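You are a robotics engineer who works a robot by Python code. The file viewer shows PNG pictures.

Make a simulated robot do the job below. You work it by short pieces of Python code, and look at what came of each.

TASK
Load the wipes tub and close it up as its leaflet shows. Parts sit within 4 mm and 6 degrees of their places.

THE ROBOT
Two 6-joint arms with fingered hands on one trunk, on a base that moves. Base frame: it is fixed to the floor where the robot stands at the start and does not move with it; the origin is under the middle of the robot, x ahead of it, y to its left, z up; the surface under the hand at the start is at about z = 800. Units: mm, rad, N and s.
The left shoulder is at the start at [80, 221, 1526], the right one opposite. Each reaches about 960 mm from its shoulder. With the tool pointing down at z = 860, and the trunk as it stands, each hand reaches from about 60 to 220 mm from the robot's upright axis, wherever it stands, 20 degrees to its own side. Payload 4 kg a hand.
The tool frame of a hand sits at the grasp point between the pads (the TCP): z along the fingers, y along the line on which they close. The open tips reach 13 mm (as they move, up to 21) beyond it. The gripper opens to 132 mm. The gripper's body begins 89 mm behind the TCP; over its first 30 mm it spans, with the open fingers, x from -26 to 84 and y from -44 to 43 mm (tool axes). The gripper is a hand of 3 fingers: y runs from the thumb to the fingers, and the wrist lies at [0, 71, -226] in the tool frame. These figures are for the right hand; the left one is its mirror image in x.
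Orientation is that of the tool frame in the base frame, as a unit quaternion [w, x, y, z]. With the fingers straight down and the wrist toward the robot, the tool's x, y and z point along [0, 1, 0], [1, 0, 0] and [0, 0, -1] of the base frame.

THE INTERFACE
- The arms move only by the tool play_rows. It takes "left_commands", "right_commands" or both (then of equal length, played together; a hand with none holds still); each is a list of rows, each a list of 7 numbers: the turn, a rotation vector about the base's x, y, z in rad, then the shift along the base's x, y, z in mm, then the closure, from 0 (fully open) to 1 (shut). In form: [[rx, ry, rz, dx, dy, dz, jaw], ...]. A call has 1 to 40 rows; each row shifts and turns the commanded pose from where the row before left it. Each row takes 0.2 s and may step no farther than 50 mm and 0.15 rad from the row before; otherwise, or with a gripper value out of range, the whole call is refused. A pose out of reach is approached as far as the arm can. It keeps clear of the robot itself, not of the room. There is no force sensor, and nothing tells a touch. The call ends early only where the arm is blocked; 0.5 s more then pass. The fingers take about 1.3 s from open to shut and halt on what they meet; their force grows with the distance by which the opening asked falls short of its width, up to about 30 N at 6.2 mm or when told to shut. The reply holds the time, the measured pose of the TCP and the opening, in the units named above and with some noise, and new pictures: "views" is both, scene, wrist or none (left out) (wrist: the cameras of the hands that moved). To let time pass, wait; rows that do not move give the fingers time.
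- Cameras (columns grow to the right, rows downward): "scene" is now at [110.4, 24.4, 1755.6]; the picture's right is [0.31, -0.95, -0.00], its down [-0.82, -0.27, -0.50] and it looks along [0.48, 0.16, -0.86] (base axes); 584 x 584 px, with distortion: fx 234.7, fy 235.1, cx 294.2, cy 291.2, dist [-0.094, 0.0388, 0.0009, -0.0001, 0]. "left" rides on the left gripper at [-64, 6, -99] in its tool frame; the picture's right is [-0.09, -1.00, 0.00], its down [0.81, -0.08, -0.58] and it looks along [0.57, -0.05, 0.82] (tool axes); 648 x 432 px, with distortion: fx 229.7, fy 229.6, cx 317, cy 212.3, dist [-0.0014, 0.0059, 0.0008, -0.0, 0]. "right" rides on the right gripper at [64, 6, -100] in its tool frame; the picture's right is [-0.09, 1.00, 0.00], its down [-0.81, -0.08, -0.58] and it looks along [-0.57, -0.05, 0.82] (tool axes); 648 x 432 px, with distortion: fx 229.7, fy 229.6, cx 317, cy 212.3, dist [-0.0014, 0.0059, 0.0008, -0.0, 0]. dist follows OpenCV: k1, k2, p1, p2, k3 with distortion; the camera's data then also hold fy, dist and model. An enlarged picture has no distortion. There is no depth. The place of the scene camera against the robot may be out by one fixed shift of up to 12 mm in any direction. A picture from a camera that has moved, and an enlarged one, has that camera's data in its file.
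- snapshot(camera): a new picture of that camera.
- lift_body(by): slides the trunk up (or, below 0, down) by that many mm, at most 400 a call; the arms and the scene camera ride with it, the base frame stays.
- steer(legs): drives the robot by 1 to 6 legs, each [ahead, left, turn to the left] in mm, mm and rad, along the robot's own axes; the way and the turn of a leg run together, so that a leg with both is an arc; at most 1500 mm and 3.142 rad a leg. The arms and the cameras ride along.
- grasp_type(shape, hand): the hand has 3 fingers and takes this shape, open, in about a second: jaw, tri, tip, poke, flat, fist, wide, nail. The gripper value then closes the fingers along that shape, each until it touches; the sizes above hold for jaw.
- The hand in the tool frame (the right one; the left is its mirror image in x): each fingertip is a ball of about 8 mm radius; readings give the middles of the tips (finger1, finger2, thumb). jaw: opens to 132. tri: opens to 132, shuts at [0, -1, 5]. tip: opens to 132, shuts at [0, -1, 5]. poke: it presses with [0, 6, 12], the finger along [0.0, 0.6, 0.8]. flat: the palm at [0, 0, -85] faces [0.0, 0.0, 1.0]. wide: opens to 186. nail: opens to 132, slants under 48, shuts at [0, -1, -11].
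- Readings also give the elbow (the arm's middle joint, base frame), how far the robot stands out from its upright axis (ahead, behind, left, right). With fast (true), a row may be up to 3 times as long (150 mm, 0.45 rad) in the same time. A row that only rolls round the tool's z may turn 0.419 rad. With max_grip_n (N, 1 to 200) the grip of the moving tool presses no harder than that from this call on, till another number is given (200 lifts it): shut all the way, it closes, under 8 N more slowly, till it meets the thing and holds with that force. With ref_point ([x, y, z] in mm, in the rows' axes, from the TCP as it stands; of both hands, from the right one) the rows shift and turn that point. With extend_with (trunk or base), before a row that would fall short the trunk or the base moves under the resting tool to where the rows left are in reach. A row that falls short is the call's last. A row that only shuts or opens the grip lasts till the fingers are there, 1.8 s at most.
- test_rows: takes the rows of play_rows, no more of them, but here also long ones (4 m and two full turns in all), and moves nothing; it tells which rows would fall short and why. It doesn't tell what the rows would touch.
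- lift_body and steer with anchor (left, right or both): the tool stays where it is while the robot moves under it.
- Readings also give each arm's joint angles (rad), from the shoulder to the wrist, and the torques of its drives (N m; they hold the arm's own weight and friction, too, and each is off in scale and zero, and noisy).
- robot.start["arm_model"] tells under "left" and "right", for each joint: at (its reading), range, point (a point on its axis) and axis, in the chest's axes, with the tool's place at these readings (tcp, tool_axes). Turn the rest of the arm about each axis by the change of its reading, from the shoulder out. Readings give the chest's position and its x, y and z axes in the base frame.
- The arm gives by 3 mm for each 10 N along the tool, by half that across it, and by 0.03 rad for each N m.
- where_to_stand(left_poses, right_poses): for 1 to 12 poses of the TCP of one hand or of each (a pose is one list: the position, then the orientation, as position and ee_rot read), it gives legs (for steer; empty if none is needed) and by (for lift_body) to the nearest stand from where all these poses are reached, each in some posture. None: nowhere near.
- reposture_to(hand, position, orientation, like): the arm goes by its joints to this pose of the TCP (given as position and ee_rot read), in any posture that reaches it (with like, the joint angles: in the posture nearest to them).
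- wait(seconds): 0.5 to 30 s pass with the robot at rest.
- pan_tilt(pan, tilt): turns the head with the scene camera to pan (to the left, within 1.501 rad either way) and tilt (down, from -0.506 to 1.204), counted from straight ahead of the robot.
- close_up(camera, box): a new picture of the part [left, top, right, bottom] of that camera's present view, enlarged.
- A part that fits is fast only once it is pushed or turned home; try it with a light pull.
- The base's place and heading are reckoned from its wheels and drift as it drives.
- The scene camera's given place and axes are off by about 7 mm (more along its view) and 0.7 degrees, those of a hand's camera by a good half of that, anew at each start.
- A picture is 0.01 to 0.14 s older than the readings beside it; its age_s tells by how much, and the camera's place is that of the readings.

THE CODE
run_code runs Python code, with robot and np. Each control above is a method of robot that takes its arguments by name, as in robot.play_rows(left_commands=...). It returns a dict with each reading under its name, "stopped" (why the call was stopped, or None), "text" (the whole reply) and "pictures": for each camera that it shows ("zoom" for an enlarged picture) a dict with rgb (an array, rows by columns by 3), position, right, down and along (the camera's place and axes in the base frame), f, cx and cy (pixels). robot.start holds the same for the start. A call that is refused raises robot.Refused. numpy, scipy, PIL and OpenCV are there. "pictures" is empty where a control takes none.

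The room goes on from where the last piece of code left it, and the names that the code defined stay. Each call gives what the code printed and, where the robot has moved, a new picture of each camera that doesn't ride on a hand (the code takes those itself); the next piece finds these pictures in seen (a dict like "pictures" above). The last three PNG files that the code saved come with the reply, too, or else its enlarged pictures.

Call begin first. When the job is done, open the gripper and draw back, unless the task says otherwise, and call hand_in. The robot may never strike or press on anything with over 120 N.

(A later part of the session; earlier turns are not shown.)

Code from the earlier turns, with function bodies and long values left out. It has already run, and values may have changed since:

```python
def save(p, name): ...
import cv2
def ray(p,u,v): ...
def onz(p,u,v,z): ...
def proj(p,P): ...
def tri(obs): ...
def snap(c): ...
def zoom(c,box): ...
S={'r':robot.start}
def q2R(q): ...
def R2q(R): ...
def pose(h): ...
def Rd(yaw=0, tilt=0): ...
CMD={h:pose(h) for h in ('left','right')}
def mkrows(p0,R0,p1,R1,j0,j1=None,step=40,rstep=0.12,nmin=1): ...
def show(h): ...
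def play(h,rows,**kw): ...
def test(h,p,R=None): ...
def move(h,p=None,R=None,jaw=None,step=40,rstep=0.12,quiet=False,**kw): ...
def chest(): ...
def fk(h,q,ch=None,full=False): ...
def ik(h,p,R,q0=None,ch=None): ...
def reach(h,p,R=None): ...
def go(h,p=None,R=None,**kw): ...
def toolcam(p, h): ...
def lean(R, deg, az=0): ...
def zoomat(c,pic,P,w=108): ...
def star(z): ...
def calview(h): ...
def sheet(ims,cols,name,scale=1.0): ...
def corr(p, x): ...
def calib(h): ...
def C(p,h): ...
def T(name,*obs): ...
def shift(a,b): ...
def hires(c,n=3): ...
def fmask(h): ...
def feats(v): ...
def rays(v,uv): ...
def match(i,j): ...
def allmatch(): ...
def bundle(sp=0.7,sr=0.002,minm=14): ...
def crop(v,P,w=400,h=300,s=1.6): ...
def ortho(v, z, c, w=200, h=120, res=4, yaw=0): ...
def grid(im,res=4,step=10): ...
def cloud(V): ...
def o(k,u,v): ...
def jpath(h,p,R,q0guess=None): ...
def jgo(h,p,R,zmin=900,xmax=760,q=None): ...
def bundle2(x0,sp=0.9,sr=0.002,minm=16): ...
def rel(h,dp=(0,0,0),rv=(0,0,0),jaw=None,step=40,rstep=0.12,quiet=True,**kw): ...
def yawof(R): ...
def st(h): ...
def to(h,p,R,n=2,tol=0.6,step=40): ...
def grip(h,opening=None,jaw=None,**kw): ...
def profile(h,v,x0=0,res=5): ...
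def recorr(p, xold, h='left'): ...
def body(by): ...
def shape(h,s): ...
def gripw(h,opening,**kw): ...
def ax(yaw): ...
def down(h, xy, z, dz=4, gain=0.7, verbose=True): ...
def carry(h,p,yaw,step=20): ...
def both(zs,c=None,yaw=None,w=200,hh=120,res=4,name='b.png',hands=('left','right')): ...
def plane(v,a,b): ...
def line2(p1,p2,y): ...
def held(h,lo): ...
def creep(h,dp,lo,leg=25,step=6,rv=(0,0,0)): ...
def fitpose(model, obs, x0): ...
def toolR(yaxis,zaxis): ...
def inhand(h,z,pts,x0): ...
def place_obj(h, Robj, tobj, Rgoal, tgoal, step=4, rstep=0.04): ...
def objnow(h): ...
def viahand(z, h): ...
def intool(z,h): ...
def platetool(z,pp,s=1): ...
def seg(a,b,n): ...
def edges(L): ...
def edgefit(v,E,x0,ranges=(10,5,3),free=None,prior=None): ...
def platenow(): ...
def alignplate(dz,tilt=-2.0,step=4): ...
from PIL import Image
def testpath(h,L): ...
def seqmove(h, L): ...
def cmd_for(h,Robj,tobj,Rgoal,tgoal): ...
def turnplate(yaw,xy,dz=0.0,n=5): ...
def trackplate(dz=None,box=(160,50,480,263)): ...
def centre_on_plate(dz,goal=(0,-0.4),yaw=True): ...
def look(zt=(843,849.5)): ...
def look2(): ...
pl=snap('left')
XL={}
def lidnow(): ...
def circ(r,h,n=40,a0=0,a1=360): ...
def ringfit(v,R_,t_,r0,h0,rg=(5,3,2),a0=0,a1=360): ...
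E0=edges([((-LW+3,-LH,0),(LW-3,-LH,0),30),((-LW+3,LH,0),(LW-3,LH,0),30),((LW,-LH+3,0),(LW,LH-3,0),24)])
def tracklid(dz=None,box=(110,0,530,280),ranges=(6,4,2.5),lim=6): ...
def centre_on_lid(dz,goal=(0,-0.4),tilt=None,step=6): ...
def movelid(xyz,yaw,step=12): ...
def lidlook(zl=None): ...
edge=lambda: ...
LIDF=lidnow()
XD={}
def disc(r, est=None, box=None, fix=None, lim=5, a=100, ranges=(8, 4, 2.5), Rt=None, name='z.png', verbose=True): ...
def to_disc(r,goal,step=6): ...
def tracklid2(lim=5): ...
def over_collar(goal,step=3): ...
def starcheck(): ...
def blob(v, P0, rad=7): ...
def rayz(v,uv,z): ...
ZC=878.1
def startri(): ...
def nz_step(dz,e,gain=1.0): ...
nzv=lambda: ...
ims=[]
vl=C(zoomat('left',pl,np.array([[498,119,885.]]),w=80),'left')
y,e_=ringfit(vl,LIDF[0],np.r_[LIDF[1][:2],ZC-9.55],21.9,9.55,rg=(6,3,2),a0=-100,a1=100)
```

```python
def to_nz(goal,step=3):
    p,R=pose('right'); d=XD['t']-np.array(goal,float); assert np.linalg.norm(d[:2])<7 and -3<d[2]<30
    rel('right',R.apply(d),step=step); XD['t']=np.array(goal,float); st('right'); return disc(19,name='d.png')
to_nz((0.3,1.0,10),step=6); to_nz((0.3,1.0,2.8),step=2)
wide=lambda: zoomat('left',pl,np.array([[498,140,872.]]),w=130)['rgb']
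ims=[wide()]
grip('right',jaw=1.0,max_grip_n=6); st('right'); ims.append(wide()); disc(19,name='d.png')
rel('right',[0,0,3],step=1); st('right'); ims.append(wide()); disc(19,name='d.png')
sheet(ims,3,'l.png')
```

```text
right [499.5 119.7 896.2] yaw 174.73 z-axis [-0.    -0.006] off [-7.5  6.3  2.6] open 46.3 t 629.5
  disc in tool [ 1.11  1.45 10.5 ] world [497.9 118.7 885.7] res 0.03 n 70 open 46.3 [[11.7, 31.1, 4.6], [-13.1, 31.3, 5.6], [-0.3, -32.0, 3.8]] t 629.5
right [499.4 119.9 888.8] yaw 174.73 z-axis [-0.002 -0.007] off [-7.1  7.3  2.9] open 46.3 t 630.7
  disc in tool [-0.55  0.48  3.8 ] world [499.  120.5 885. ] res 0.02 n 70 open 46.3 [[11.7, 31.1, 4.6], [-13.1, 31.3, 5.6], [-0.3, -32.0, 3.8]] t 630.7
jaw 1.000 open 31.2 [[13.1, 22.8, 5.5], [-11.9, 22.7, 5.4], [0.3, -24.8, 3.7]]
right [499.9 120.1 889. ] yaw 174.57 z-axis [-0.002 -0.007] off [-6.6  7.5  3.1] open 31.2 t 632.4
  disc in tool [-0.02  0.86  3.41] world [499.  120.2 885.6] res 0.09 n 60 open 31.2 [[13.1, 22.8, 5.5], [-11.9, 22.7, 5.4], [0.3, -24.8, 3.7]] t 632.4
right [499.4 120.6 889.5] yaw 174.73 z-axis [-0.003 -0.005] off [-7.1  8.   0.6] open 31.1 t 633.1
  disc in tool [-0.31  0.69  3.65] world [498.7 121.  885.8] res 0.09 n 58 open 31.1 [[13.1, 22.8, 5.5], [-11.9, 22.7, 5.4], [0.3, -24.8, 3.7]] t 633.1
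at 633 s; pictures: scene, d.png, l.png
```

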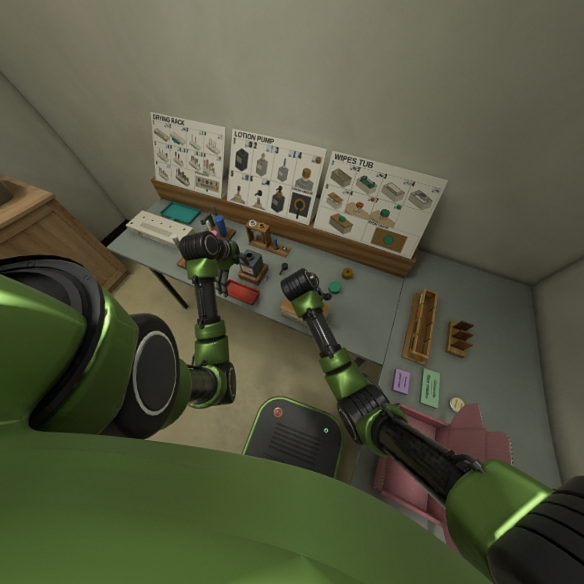

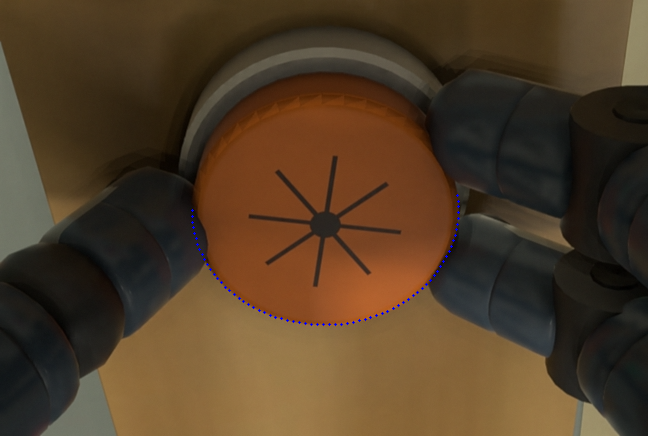

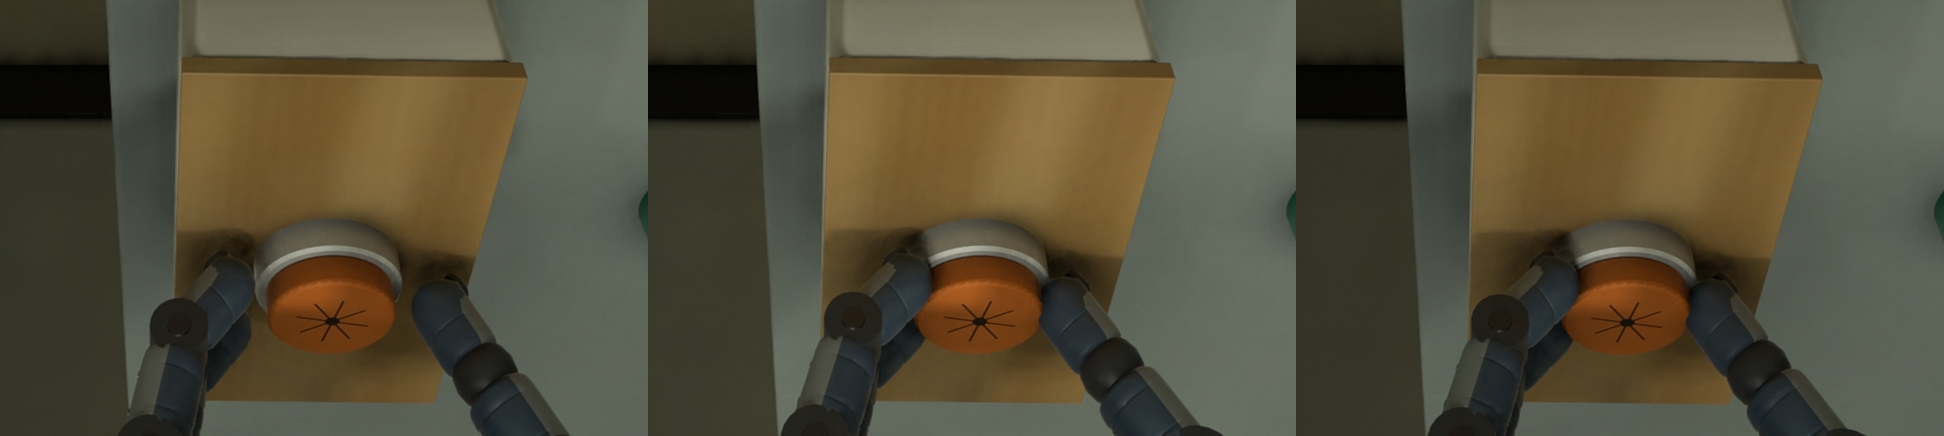

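```python
full=lambda: zoomat('left',pl,np.array([[498,160,855.]]),w=170)['rgb']
ims=[full()]
rel('right',[0,0,2.0],step=1); st('right'); ims.append(full()); disc(19,name='d.png'); print(S['r']['right_joint torques'])
rel('right',[0,0,-5.0],step=1); st('right'); ims.append(full()); print(S['r']['right_joint torques'])
sheet(ims,3,'l.png')
def shiftof(a,b,box):
    l,t,r_,b_=box; A=a[t:b_,l:r_].mean(2).astype(np.float32); Bm=b[t:b_,l:r_].mean(2).astype(np.float32)
    M=np.eye(2,3,dtype=np.float32); cv2.findTransformECC(A,Bm,M,cv2.MOTION_TRANSLATION); return M[:,2].round(2)
```

```text
right [499.5 119.9 891.7] yaw 174.73 z-axis [-0.    -0.006] off [-7.   7.3  0.8] open 30.4 t 633.9
  disc in tool [-3.47  0.67  7.91] world [499.1 123.4 883.8] res 0.26 n 59 open 30.4 [[13.1, 22.8, 5.5], [-11.9, 22.7, 5.4], [0.2, -24.4, 3.9]] t 633.9
Traceback (most recent call last):
  File "code171", line 3, in <module>
    rel('right',[0,0,2.0],step=1); st('right'); ims.append(full()); disc(19,name='d.png'); print(S['r']['right_joint torques'])
                                                                    ~~~~^^^^^^^^^^^^^^^^^
  File "code154", line 17, in disc
    if np.linalg.norm(x[3:]-t0)>lim or k<35: raise RuntimeError('disc fit off')
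                                             ^^^^^^^^^^^^^^^^^^^^^^^^^^^^^^^^^^
RuntimeError: disc fit off
at 634 s; pictures: scene, d.png
```

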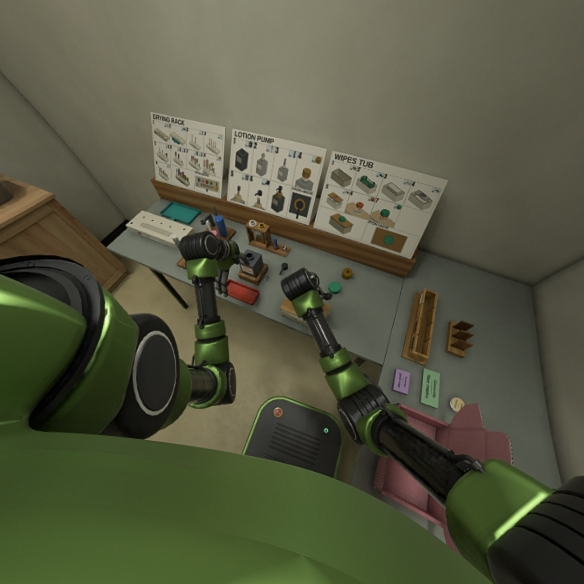

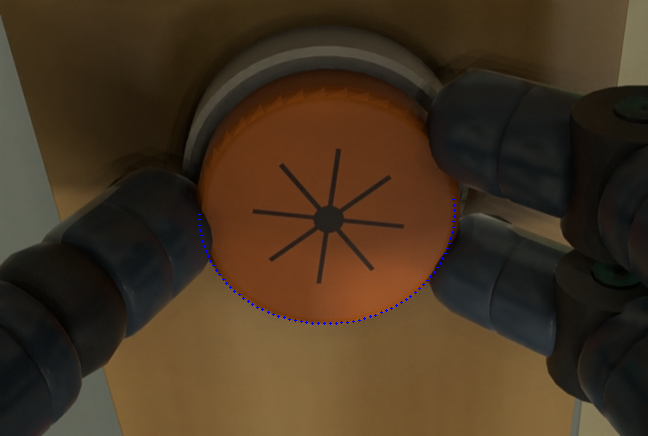

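```python
ims.append(full()); sheet([ims[0],ims[1],zoomat('left',pl,np.array([[498,119,880.]]),w=60)['rgb']],3,'l.png'); save(hires('right'),'r.png')
```

```text
at 634 s; pictures: l.png, r.png
```

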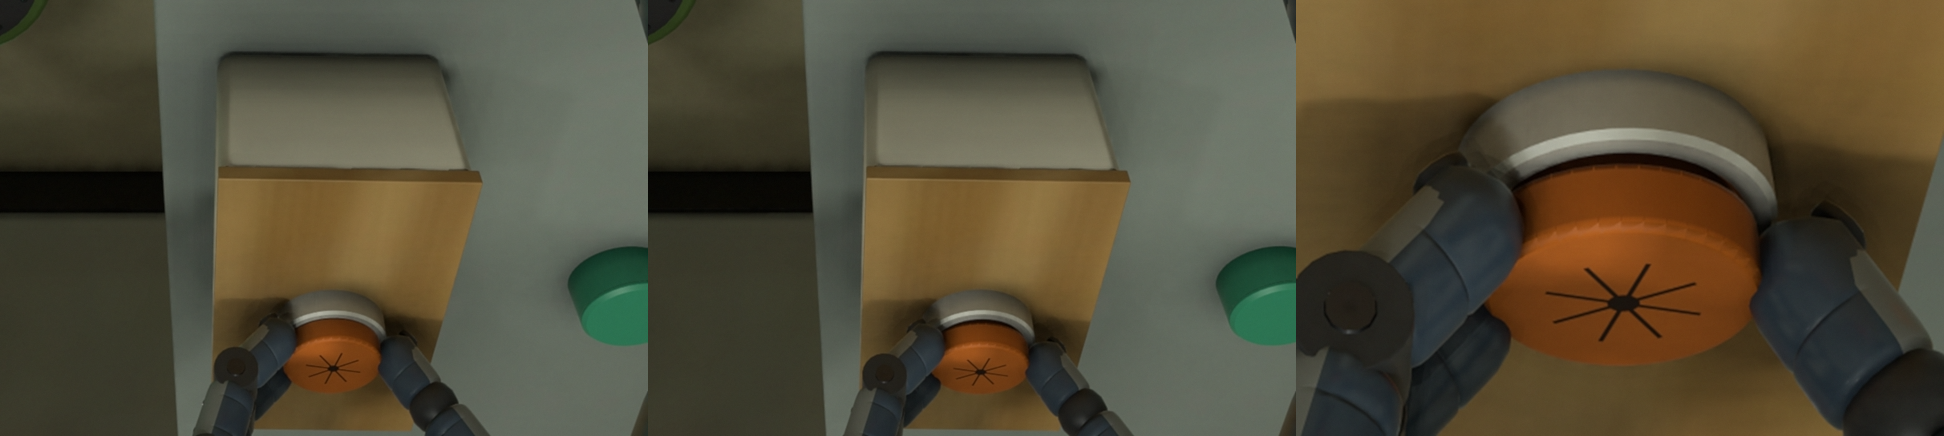

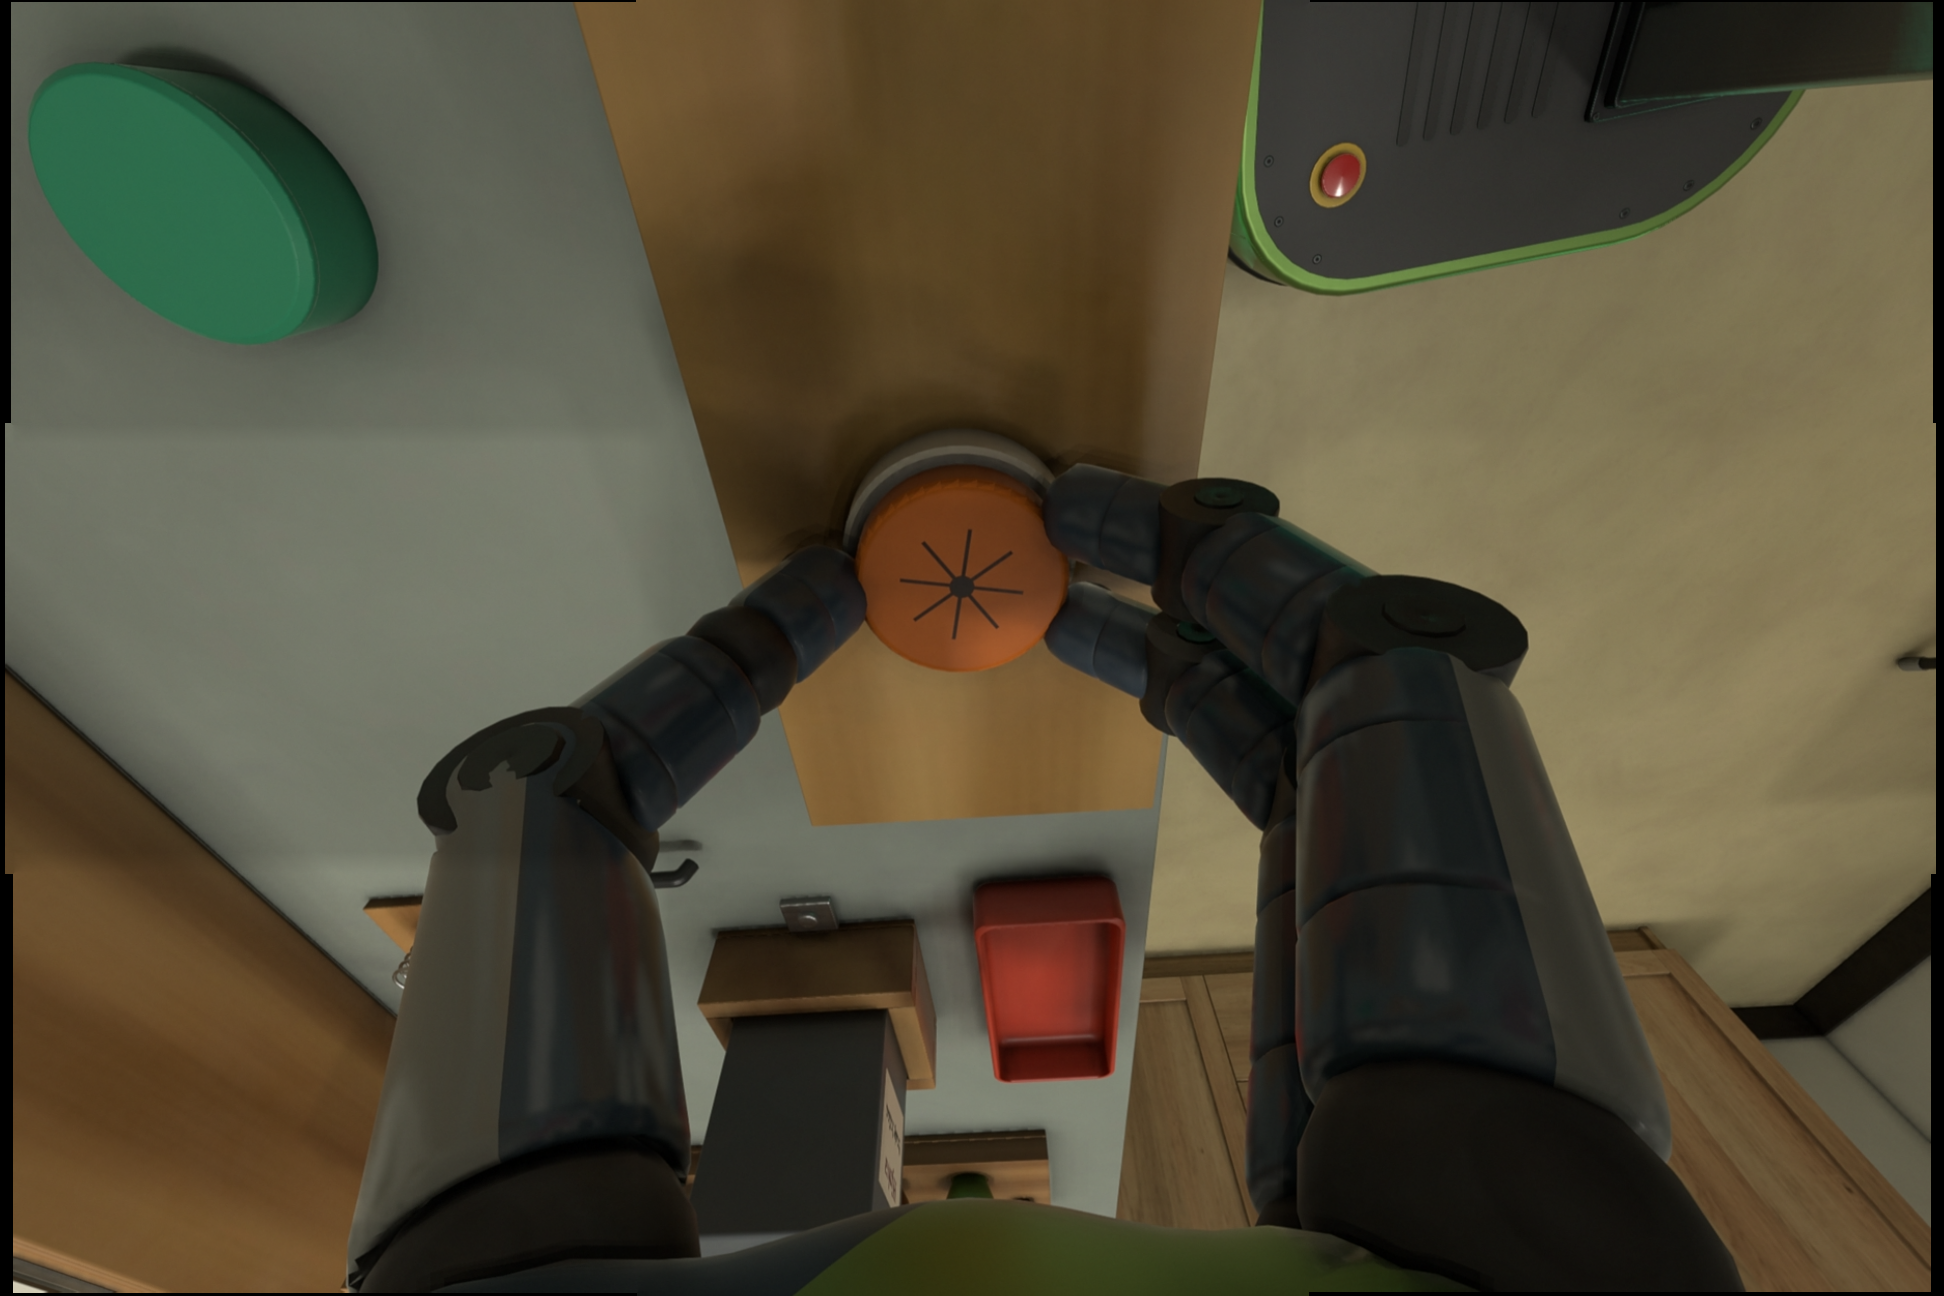

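```python
rel('right',[0,0,-4.5],step=1); st('right')
grip('right',46)
rel('right',[0,0,30],step=8); st('right')
a=zoomat('left',pl,np.array([[498,119,880.]]),w=44)['rgb']
sc=snap('scene')
b=zoom('scene',[380,205,410,235])['rgb']; c=zoom('scene',[355,198,385,228])['rgb']; d=zoom('scene',[325,215,365,255])['rgb']
sheet([a,b,c,d],2,'l.png')
```

```text
right [499.8 118.5 890.1] yaw 174.81 z-axis [-0.    -0.006] off [-6.7  5.9  3.7] open 31.1 t 635.2
jaw 0.651 open 46.6 [[11.6, 31.8, 5.0], [-11.3, 30.9, 5.2], [0.7, -31.9, 3.7]]
right [499.3 118.5 917.8] yaw 174.81 z-axis [-0.    -0.006] off [-7.2  5.9  1.4] open 47.2 t 637.7
at 638 s; pictures: scene, l.png
```

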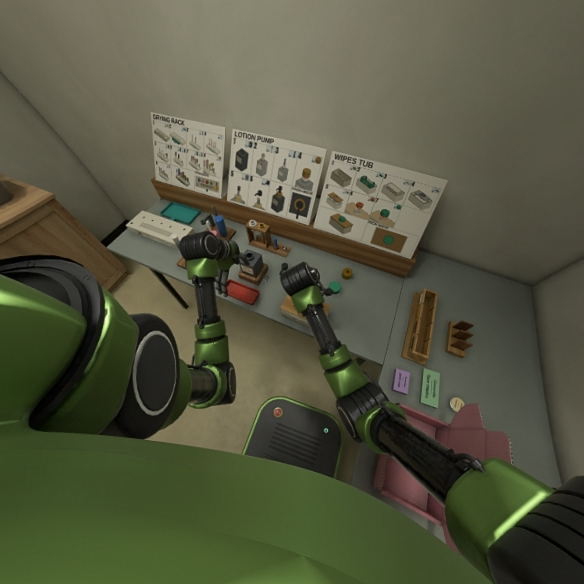

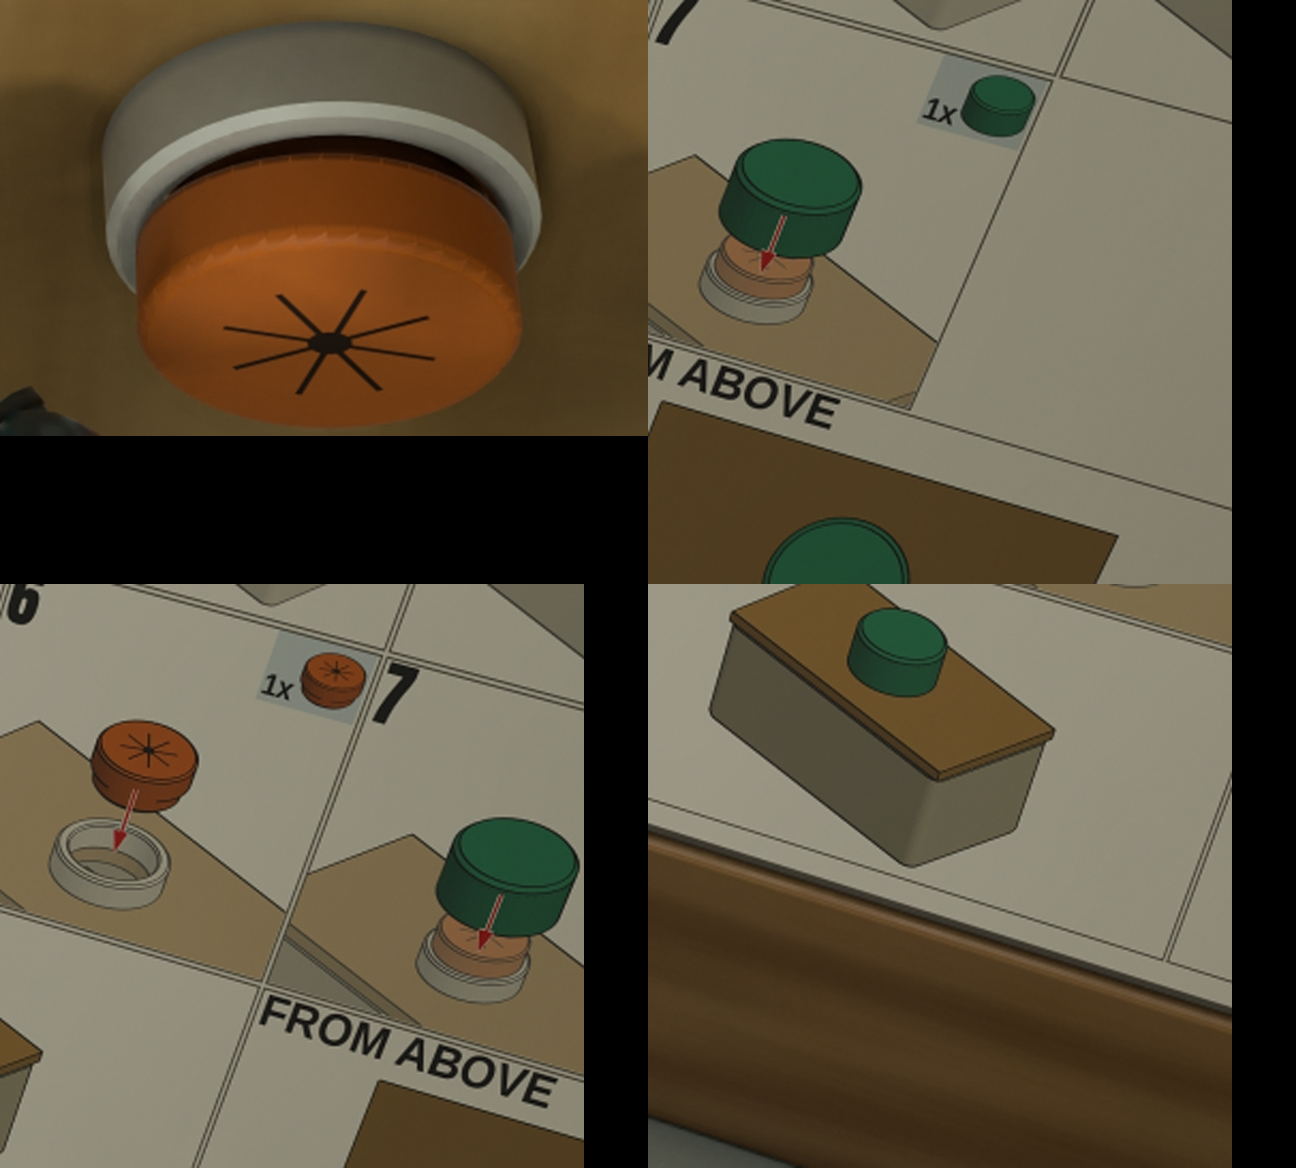

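```python
p,R=pose('right'); XL['x'][3:]=R.inv().apply(np.array([498.5,119.2,868.3])-p); tracklid2(lim=7)
p,R=pose('right'); XD['t']=XL['x'][3:]-[0,0,9.55+9]
rel('right',[0,0,6]); XL['x'][5]+=6
shape('right','tri'); grip('right',jaw=1.0,max_grip_n=15)
to('right',[501.0,119.5,908],Rd(174.7),n=1)
p,R=pose('right'); XL['x'][3:]=R.inv().apply(np.array([498.5,119.2,868.3])-p); tracklid2(lim=7)
ims=[nzv()]
for i in range(10):
    rel('right',[0,0,-2.2],step=1.1); st('right')
    if i in (2,4,6,8): ims.append(nzv())
    if pose('right')[0][2]-CMD['right'][0][2]>15.5: break
ims.append(nzv()); print(S['r']['right_fingertips']); sheet(ims,3,'l.png')
```

```text
lid in tool [ 3.57  1.58 45.99] world [497.4 114.8 871.8] res 0.00 n 63 open 47.2 t 637.7
tri 130.4 [[12.0, 73.5, 5.1], [-11.3, 72.6, 6.5], [0.1, -74.1, 4.0]]
jaw 1.000 open 0.1 [[12.0, 4.1, 4.0], [-11.6, 4.1, 3.3], [0.4, -1.7, 2.2]]
right [500.6 117.7 908. ] yaw 174.73 z-axis [0.    0.003] off [-7.2  4.4  2.4] open 0.1 t 645.9
  lid in tool [ 1.19  3.54 38.4 ] world [497.  116.9 869.6] res 0.07 n 59 open 0.1 t 645.9
right [501.4 119.5 905.3] yaw 174.73 z-axis [0.    0.003] off [-6.4  6.2  1.9] open 0.1 t 646.7
right [499.2 120.2 903.7] yaw 174.73 z-axis [0.    0.003] off [-8.6  6.9  2.5] open 0.1 t 647.5
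right [499.3 120.2 903.7] yaw 174.73 z-axis [0.003 0.003] off [-8.5  6.9  4.7] open 0.1 t 648.2
right [502.1 121.1 902.9] yaw 174.73 z-axis [0.004 0.004] off [-5.7  7.8  6.1] open 0.1 t 648.9
right [501.4 120.5 901.5] yaw 174.73 z-axis [0.006 0.005] off [-6.4  7.2  6.9] open 0.1 t 649.7
right [501.3 120.6 901.2] yaw 174.73 z-axis [0.006 0.005] off [-6.5  7.3  8.8] open 0.1 t 650.4
right [501.4 120.7 901.1] yaw 174.73 z-axis [0.002 0.001] off [-6.4  7.4 10.9] open 0.1 t 651.4
right [501.3 120.7 901. ] yaw 174.73 z-axis [0.003 0.003] off [-6.5  7.4 13. ] open 0.1 t 652.2
right [501.2 120.7 901. ] yaw 174.73 z-axis [0.006 0.003] off [-6.6  7.4 15.2] open 0.1 t 652.8
right [500.4 120.4 900.8] yaw 174.65 z-axis [0.007 0.001] off [-7.4  7.1 17.2] open 0.1 t 653.5
[[11.4, 3.2, 4.4], [-11.6, 2.6, 4.4], [0.4, -1.7, 2.2]]
at 654 s; pictures: scene, l.png
```

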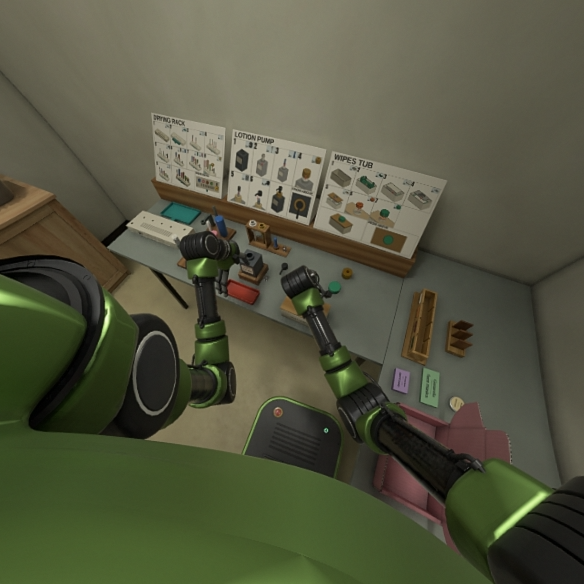

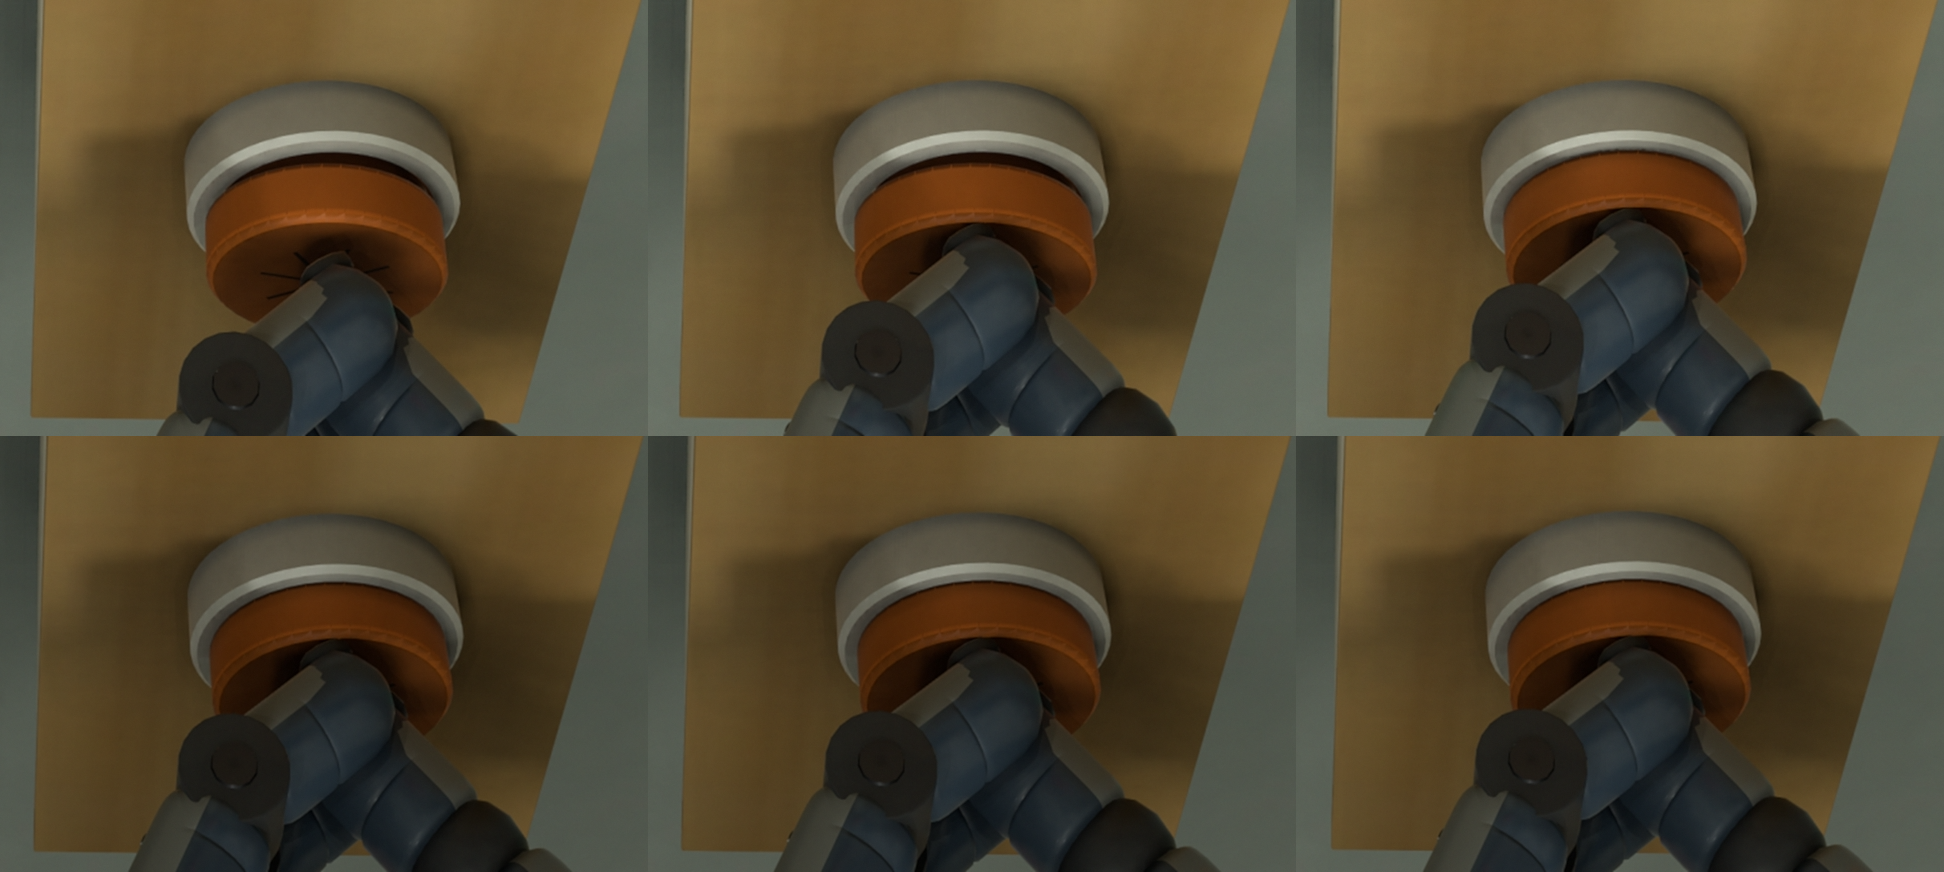

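```python
rel('right',[0,0,16],step=3); rel('right',[0,0,20],step=7); st('right')
shape('right','jaw'); grip('right',62,max_grip_n=6)
a=zoomat('left',pl,np.array([[498,119,880.]]),w=44)['rgb']
go('right',[530,20,905],Rd(174)); pr2=snap('right'); b=zoomat('right',pr2,np.array([[498,119,880.]]),w=90)['rgb']
go('right',[660,32,900],Rd(174)); go('right',[660,32,858],Rd(174)); st('right')
CP=np.array([653.5,38.0]); pr=snap('right')
vr=viahand(zoomat('right',pr,np.array([np.r_[CP,815]]),w=140),'right'); vl=C(zoomat('left',pl,np.array([np.r_[CP,810]]),w=60),'left')
sheet([grid(ortho(v,z_,CP,80,80,6,84),6,5) for v in (vr,vl) for z_ in (824,820,801)],3,'b.png'); sheet([a,b,vr['rgb'],vl['rgb']],2,'l.png')
```

```text
right [500.7 119.9 923.1] yaw 174.73 z-axis [-0.001  0.002] off [-7.1  6.6  3.5] open 0.1 t 656.3
jaw 132.1 [[12.4, 68.7, 8.5], [-11.7, 71.0, 6.6], [-0.3, -69.1, 7.0]]
jaw 0.530 open 61.5 [[12.6, 38.9, 5.3], [-12.1, 39.2, 5.2], [0.5, -39.8, 3.8]]
right pos [523.1  25.8 911.3] err [-6.9  5.8  6.3] rerr [0.  0.2 0.1] open 62.0 t 660.3 stopped None
right pos [654.3  38.1 903.9] err [-5.7  6.1  3.9] rerr [-0.1  0.2  0.1] open 61.6 t 661.6 stopped None
right pos [653.1  39.9 862.4] err [-6.9  7.9  4.4] rerr [0.  0.2 0.1] open 61.6 t 662.6 stopped None
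right [653.1  39.9 862.4] yaw 174.09 z-axis [-0.003  0.   ] off [-6.9  7.9  4.4] open 61.6 t 662.6
at 663 s; pictures: scene, b.png, l.png
```

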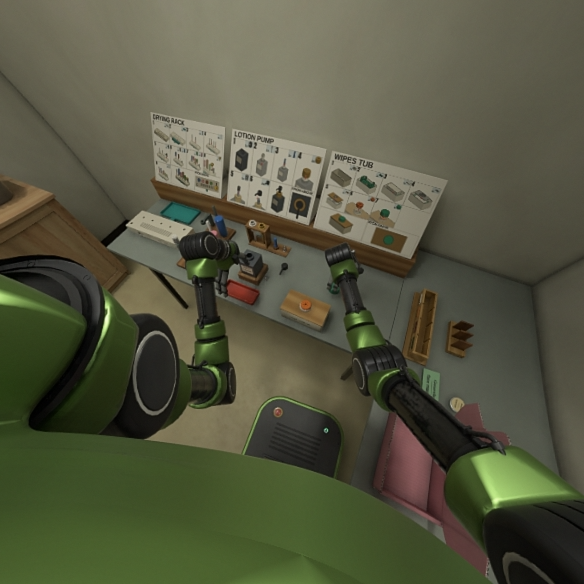

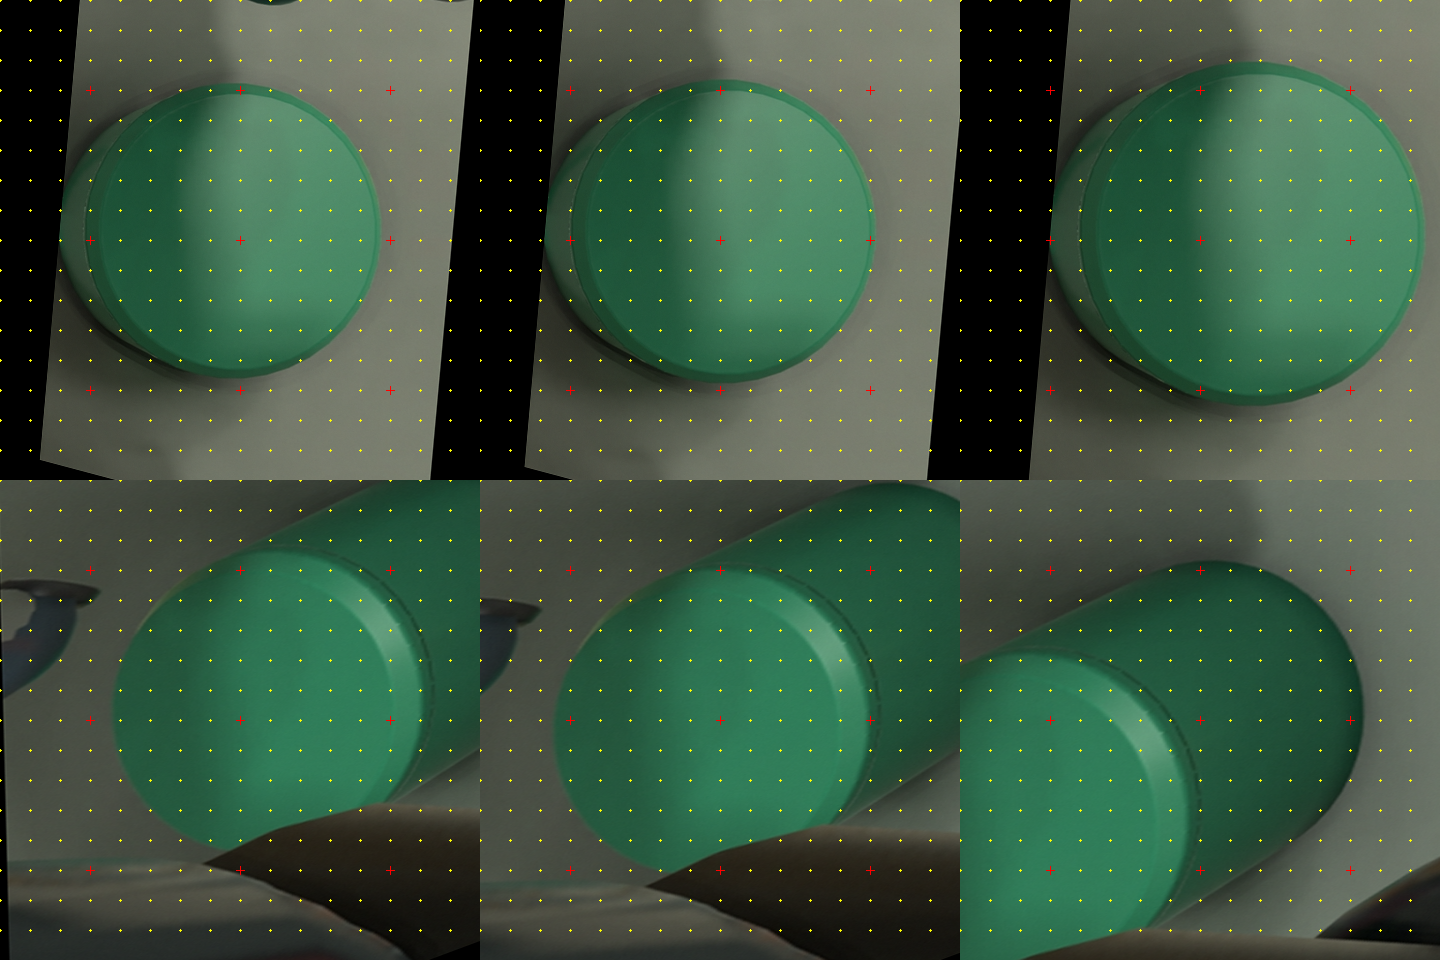

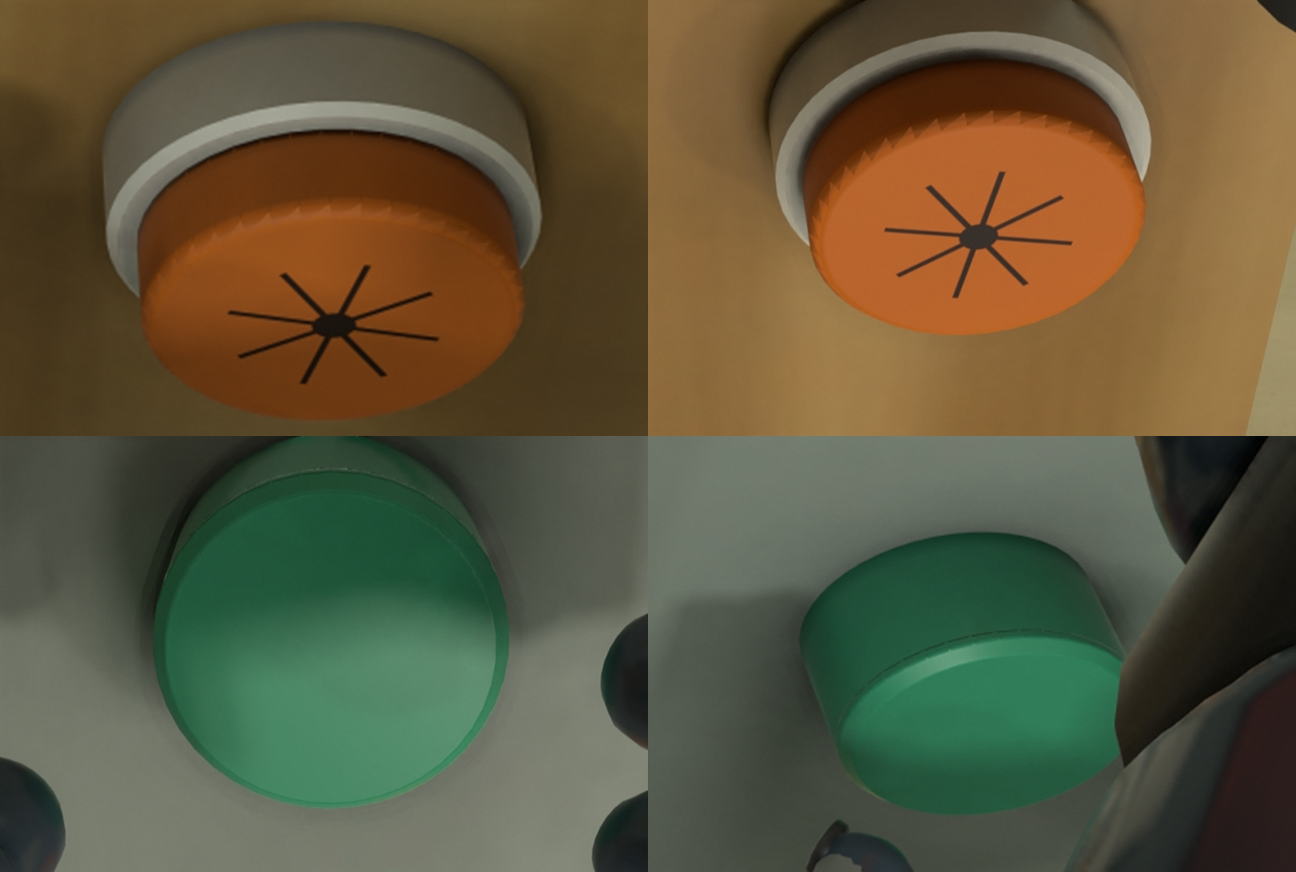

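```python
p,R=pose('right'); disc(25,est=R.inv().apply(np.array([652.3,38.6,820.5])-p),name='d.png')
CW=p+R.apply(XD['t'])
go('right',CMD['right'][0],Rd(138)); grip('right',58); p,R=pose('right')
disc(25,est=R.inv().apply(CW-p),name='d.png')
to_disc(25,(0,0.3,16),step=8)
save(hires('right'),'r.png')
```

```text
disc in tool [-0.84 -0.21 46.2 ] world [653.3  40.7 816.2] res 0.34 n 69 open 61.6 [[12.6, 38.9, 5.3], [-12.1, 39.2, 5.2], [0.5, -39.8, 3.8]] t 662.6
right pos [652.9  37.5 862. ] err [-7.1  5.5  4. ] rerr [-0.2 -0.1  0.1] open 61.6 t 664.4 stopped None
jaw 0.560 open 58.1 [[11.4, 36.7, 5.1], [-12.1, 36.5, 4.8], [-0.1, -39.0, 3.7]]
  disc in tool [ 1.34  0.94 39.33] world [651.7  36.7 822.9] res 0.01 n 70 open 58.1 [[11.4, 36.7, 5.1], [-12.1, 36.5, 4.8], [-0.1, -39.0, 3.7]] t 665.2
Traceback (most recent call last):
  File "code176", line 4, in <module>
    disc(25,est=R.inv().apply(CW-p),name='d.png')
    ~~~~^^^^^^^^^^^^^^^^^^^^^^^^^^^^^^^^^^^^^^^^^
  File "code154", line 17, in disc
    if np.linalg.norm(x[3:]-t0)>lim or k<35: raise RuntimeError('disc fit off')
                                             ^^^^^^^^^^^^^^^^^^^^^^^^^^^^^^^^^^
RuntimeError: disc fit off
at 665 s; pictures: scene, d.png
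```

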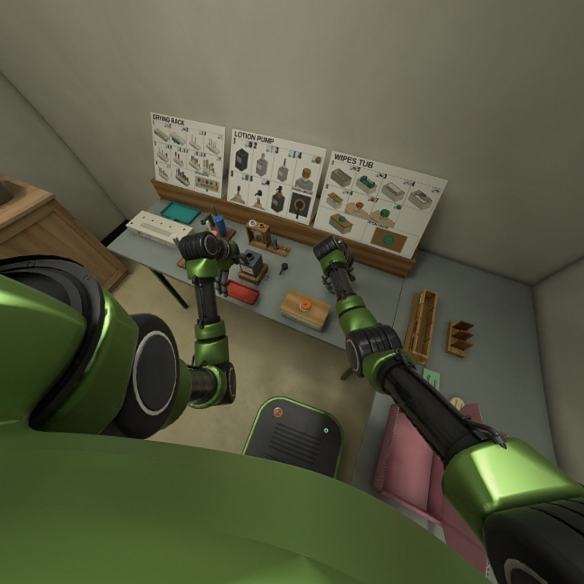

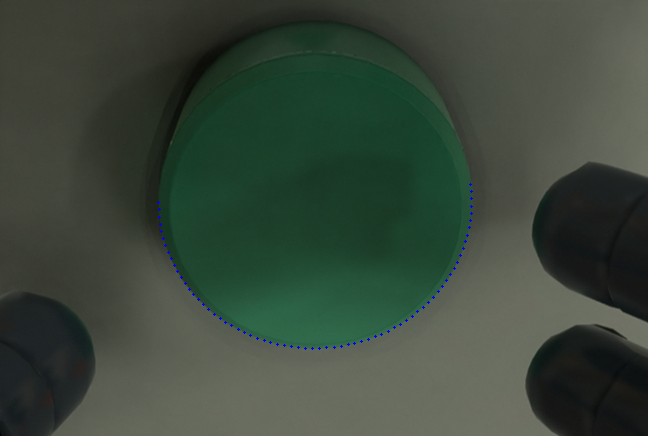

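```python
RC=25.3
disc(RC,est=[0.5,0.9,41],name='d.png')
to_disc(RC,(0,0.3,17),step=8)
to_disc(RC,(0,0.3,6),step=4)
save(hires('right'),'r.png')
```

```text
disc in tool [ 0.56  0.91 41.06] world [652.2  37.2 821.1] res 0.01 n 70 open 58.1 [[11.4, 36.7, 5.1], [-12.1, 36.5, 4.8], [-0.1, -39.0, 3.7]] t 665.2
right [652.   38.5 839.1] yaw 138.05 z-axis [-0.001 -0.003] off [-7.2  6.6  5.2] open 58.3 t 666.4
  disc in tool [ 0.1  -0.32 18.01] world [652.2  38.2 821.1] res 0.25 n 70 open 58.3 [[11.4, 36.7, 5.1], [-12.1, 36.5, 4.8], [-0.1, -39.0, 3.7]] t 666.4
right [652.6  39.2 825.3] yaw 138.05 z-axis [-0.001 -0.003] off [-7.   7.8  3.4] open 58.3 t 667.7
  disc in tool [ 1.06 -0.97  5.24] world [652.6  37.7 820.1] res 0.04 n 70 open 58.3 [[11.4, 36.7, 5.1], [-12.1, 36.5, 4.8], [-0.1, -39.0, 3.7]] t 667.7
at 668 s; pictures: scene, d.png, z.png, r.png
```

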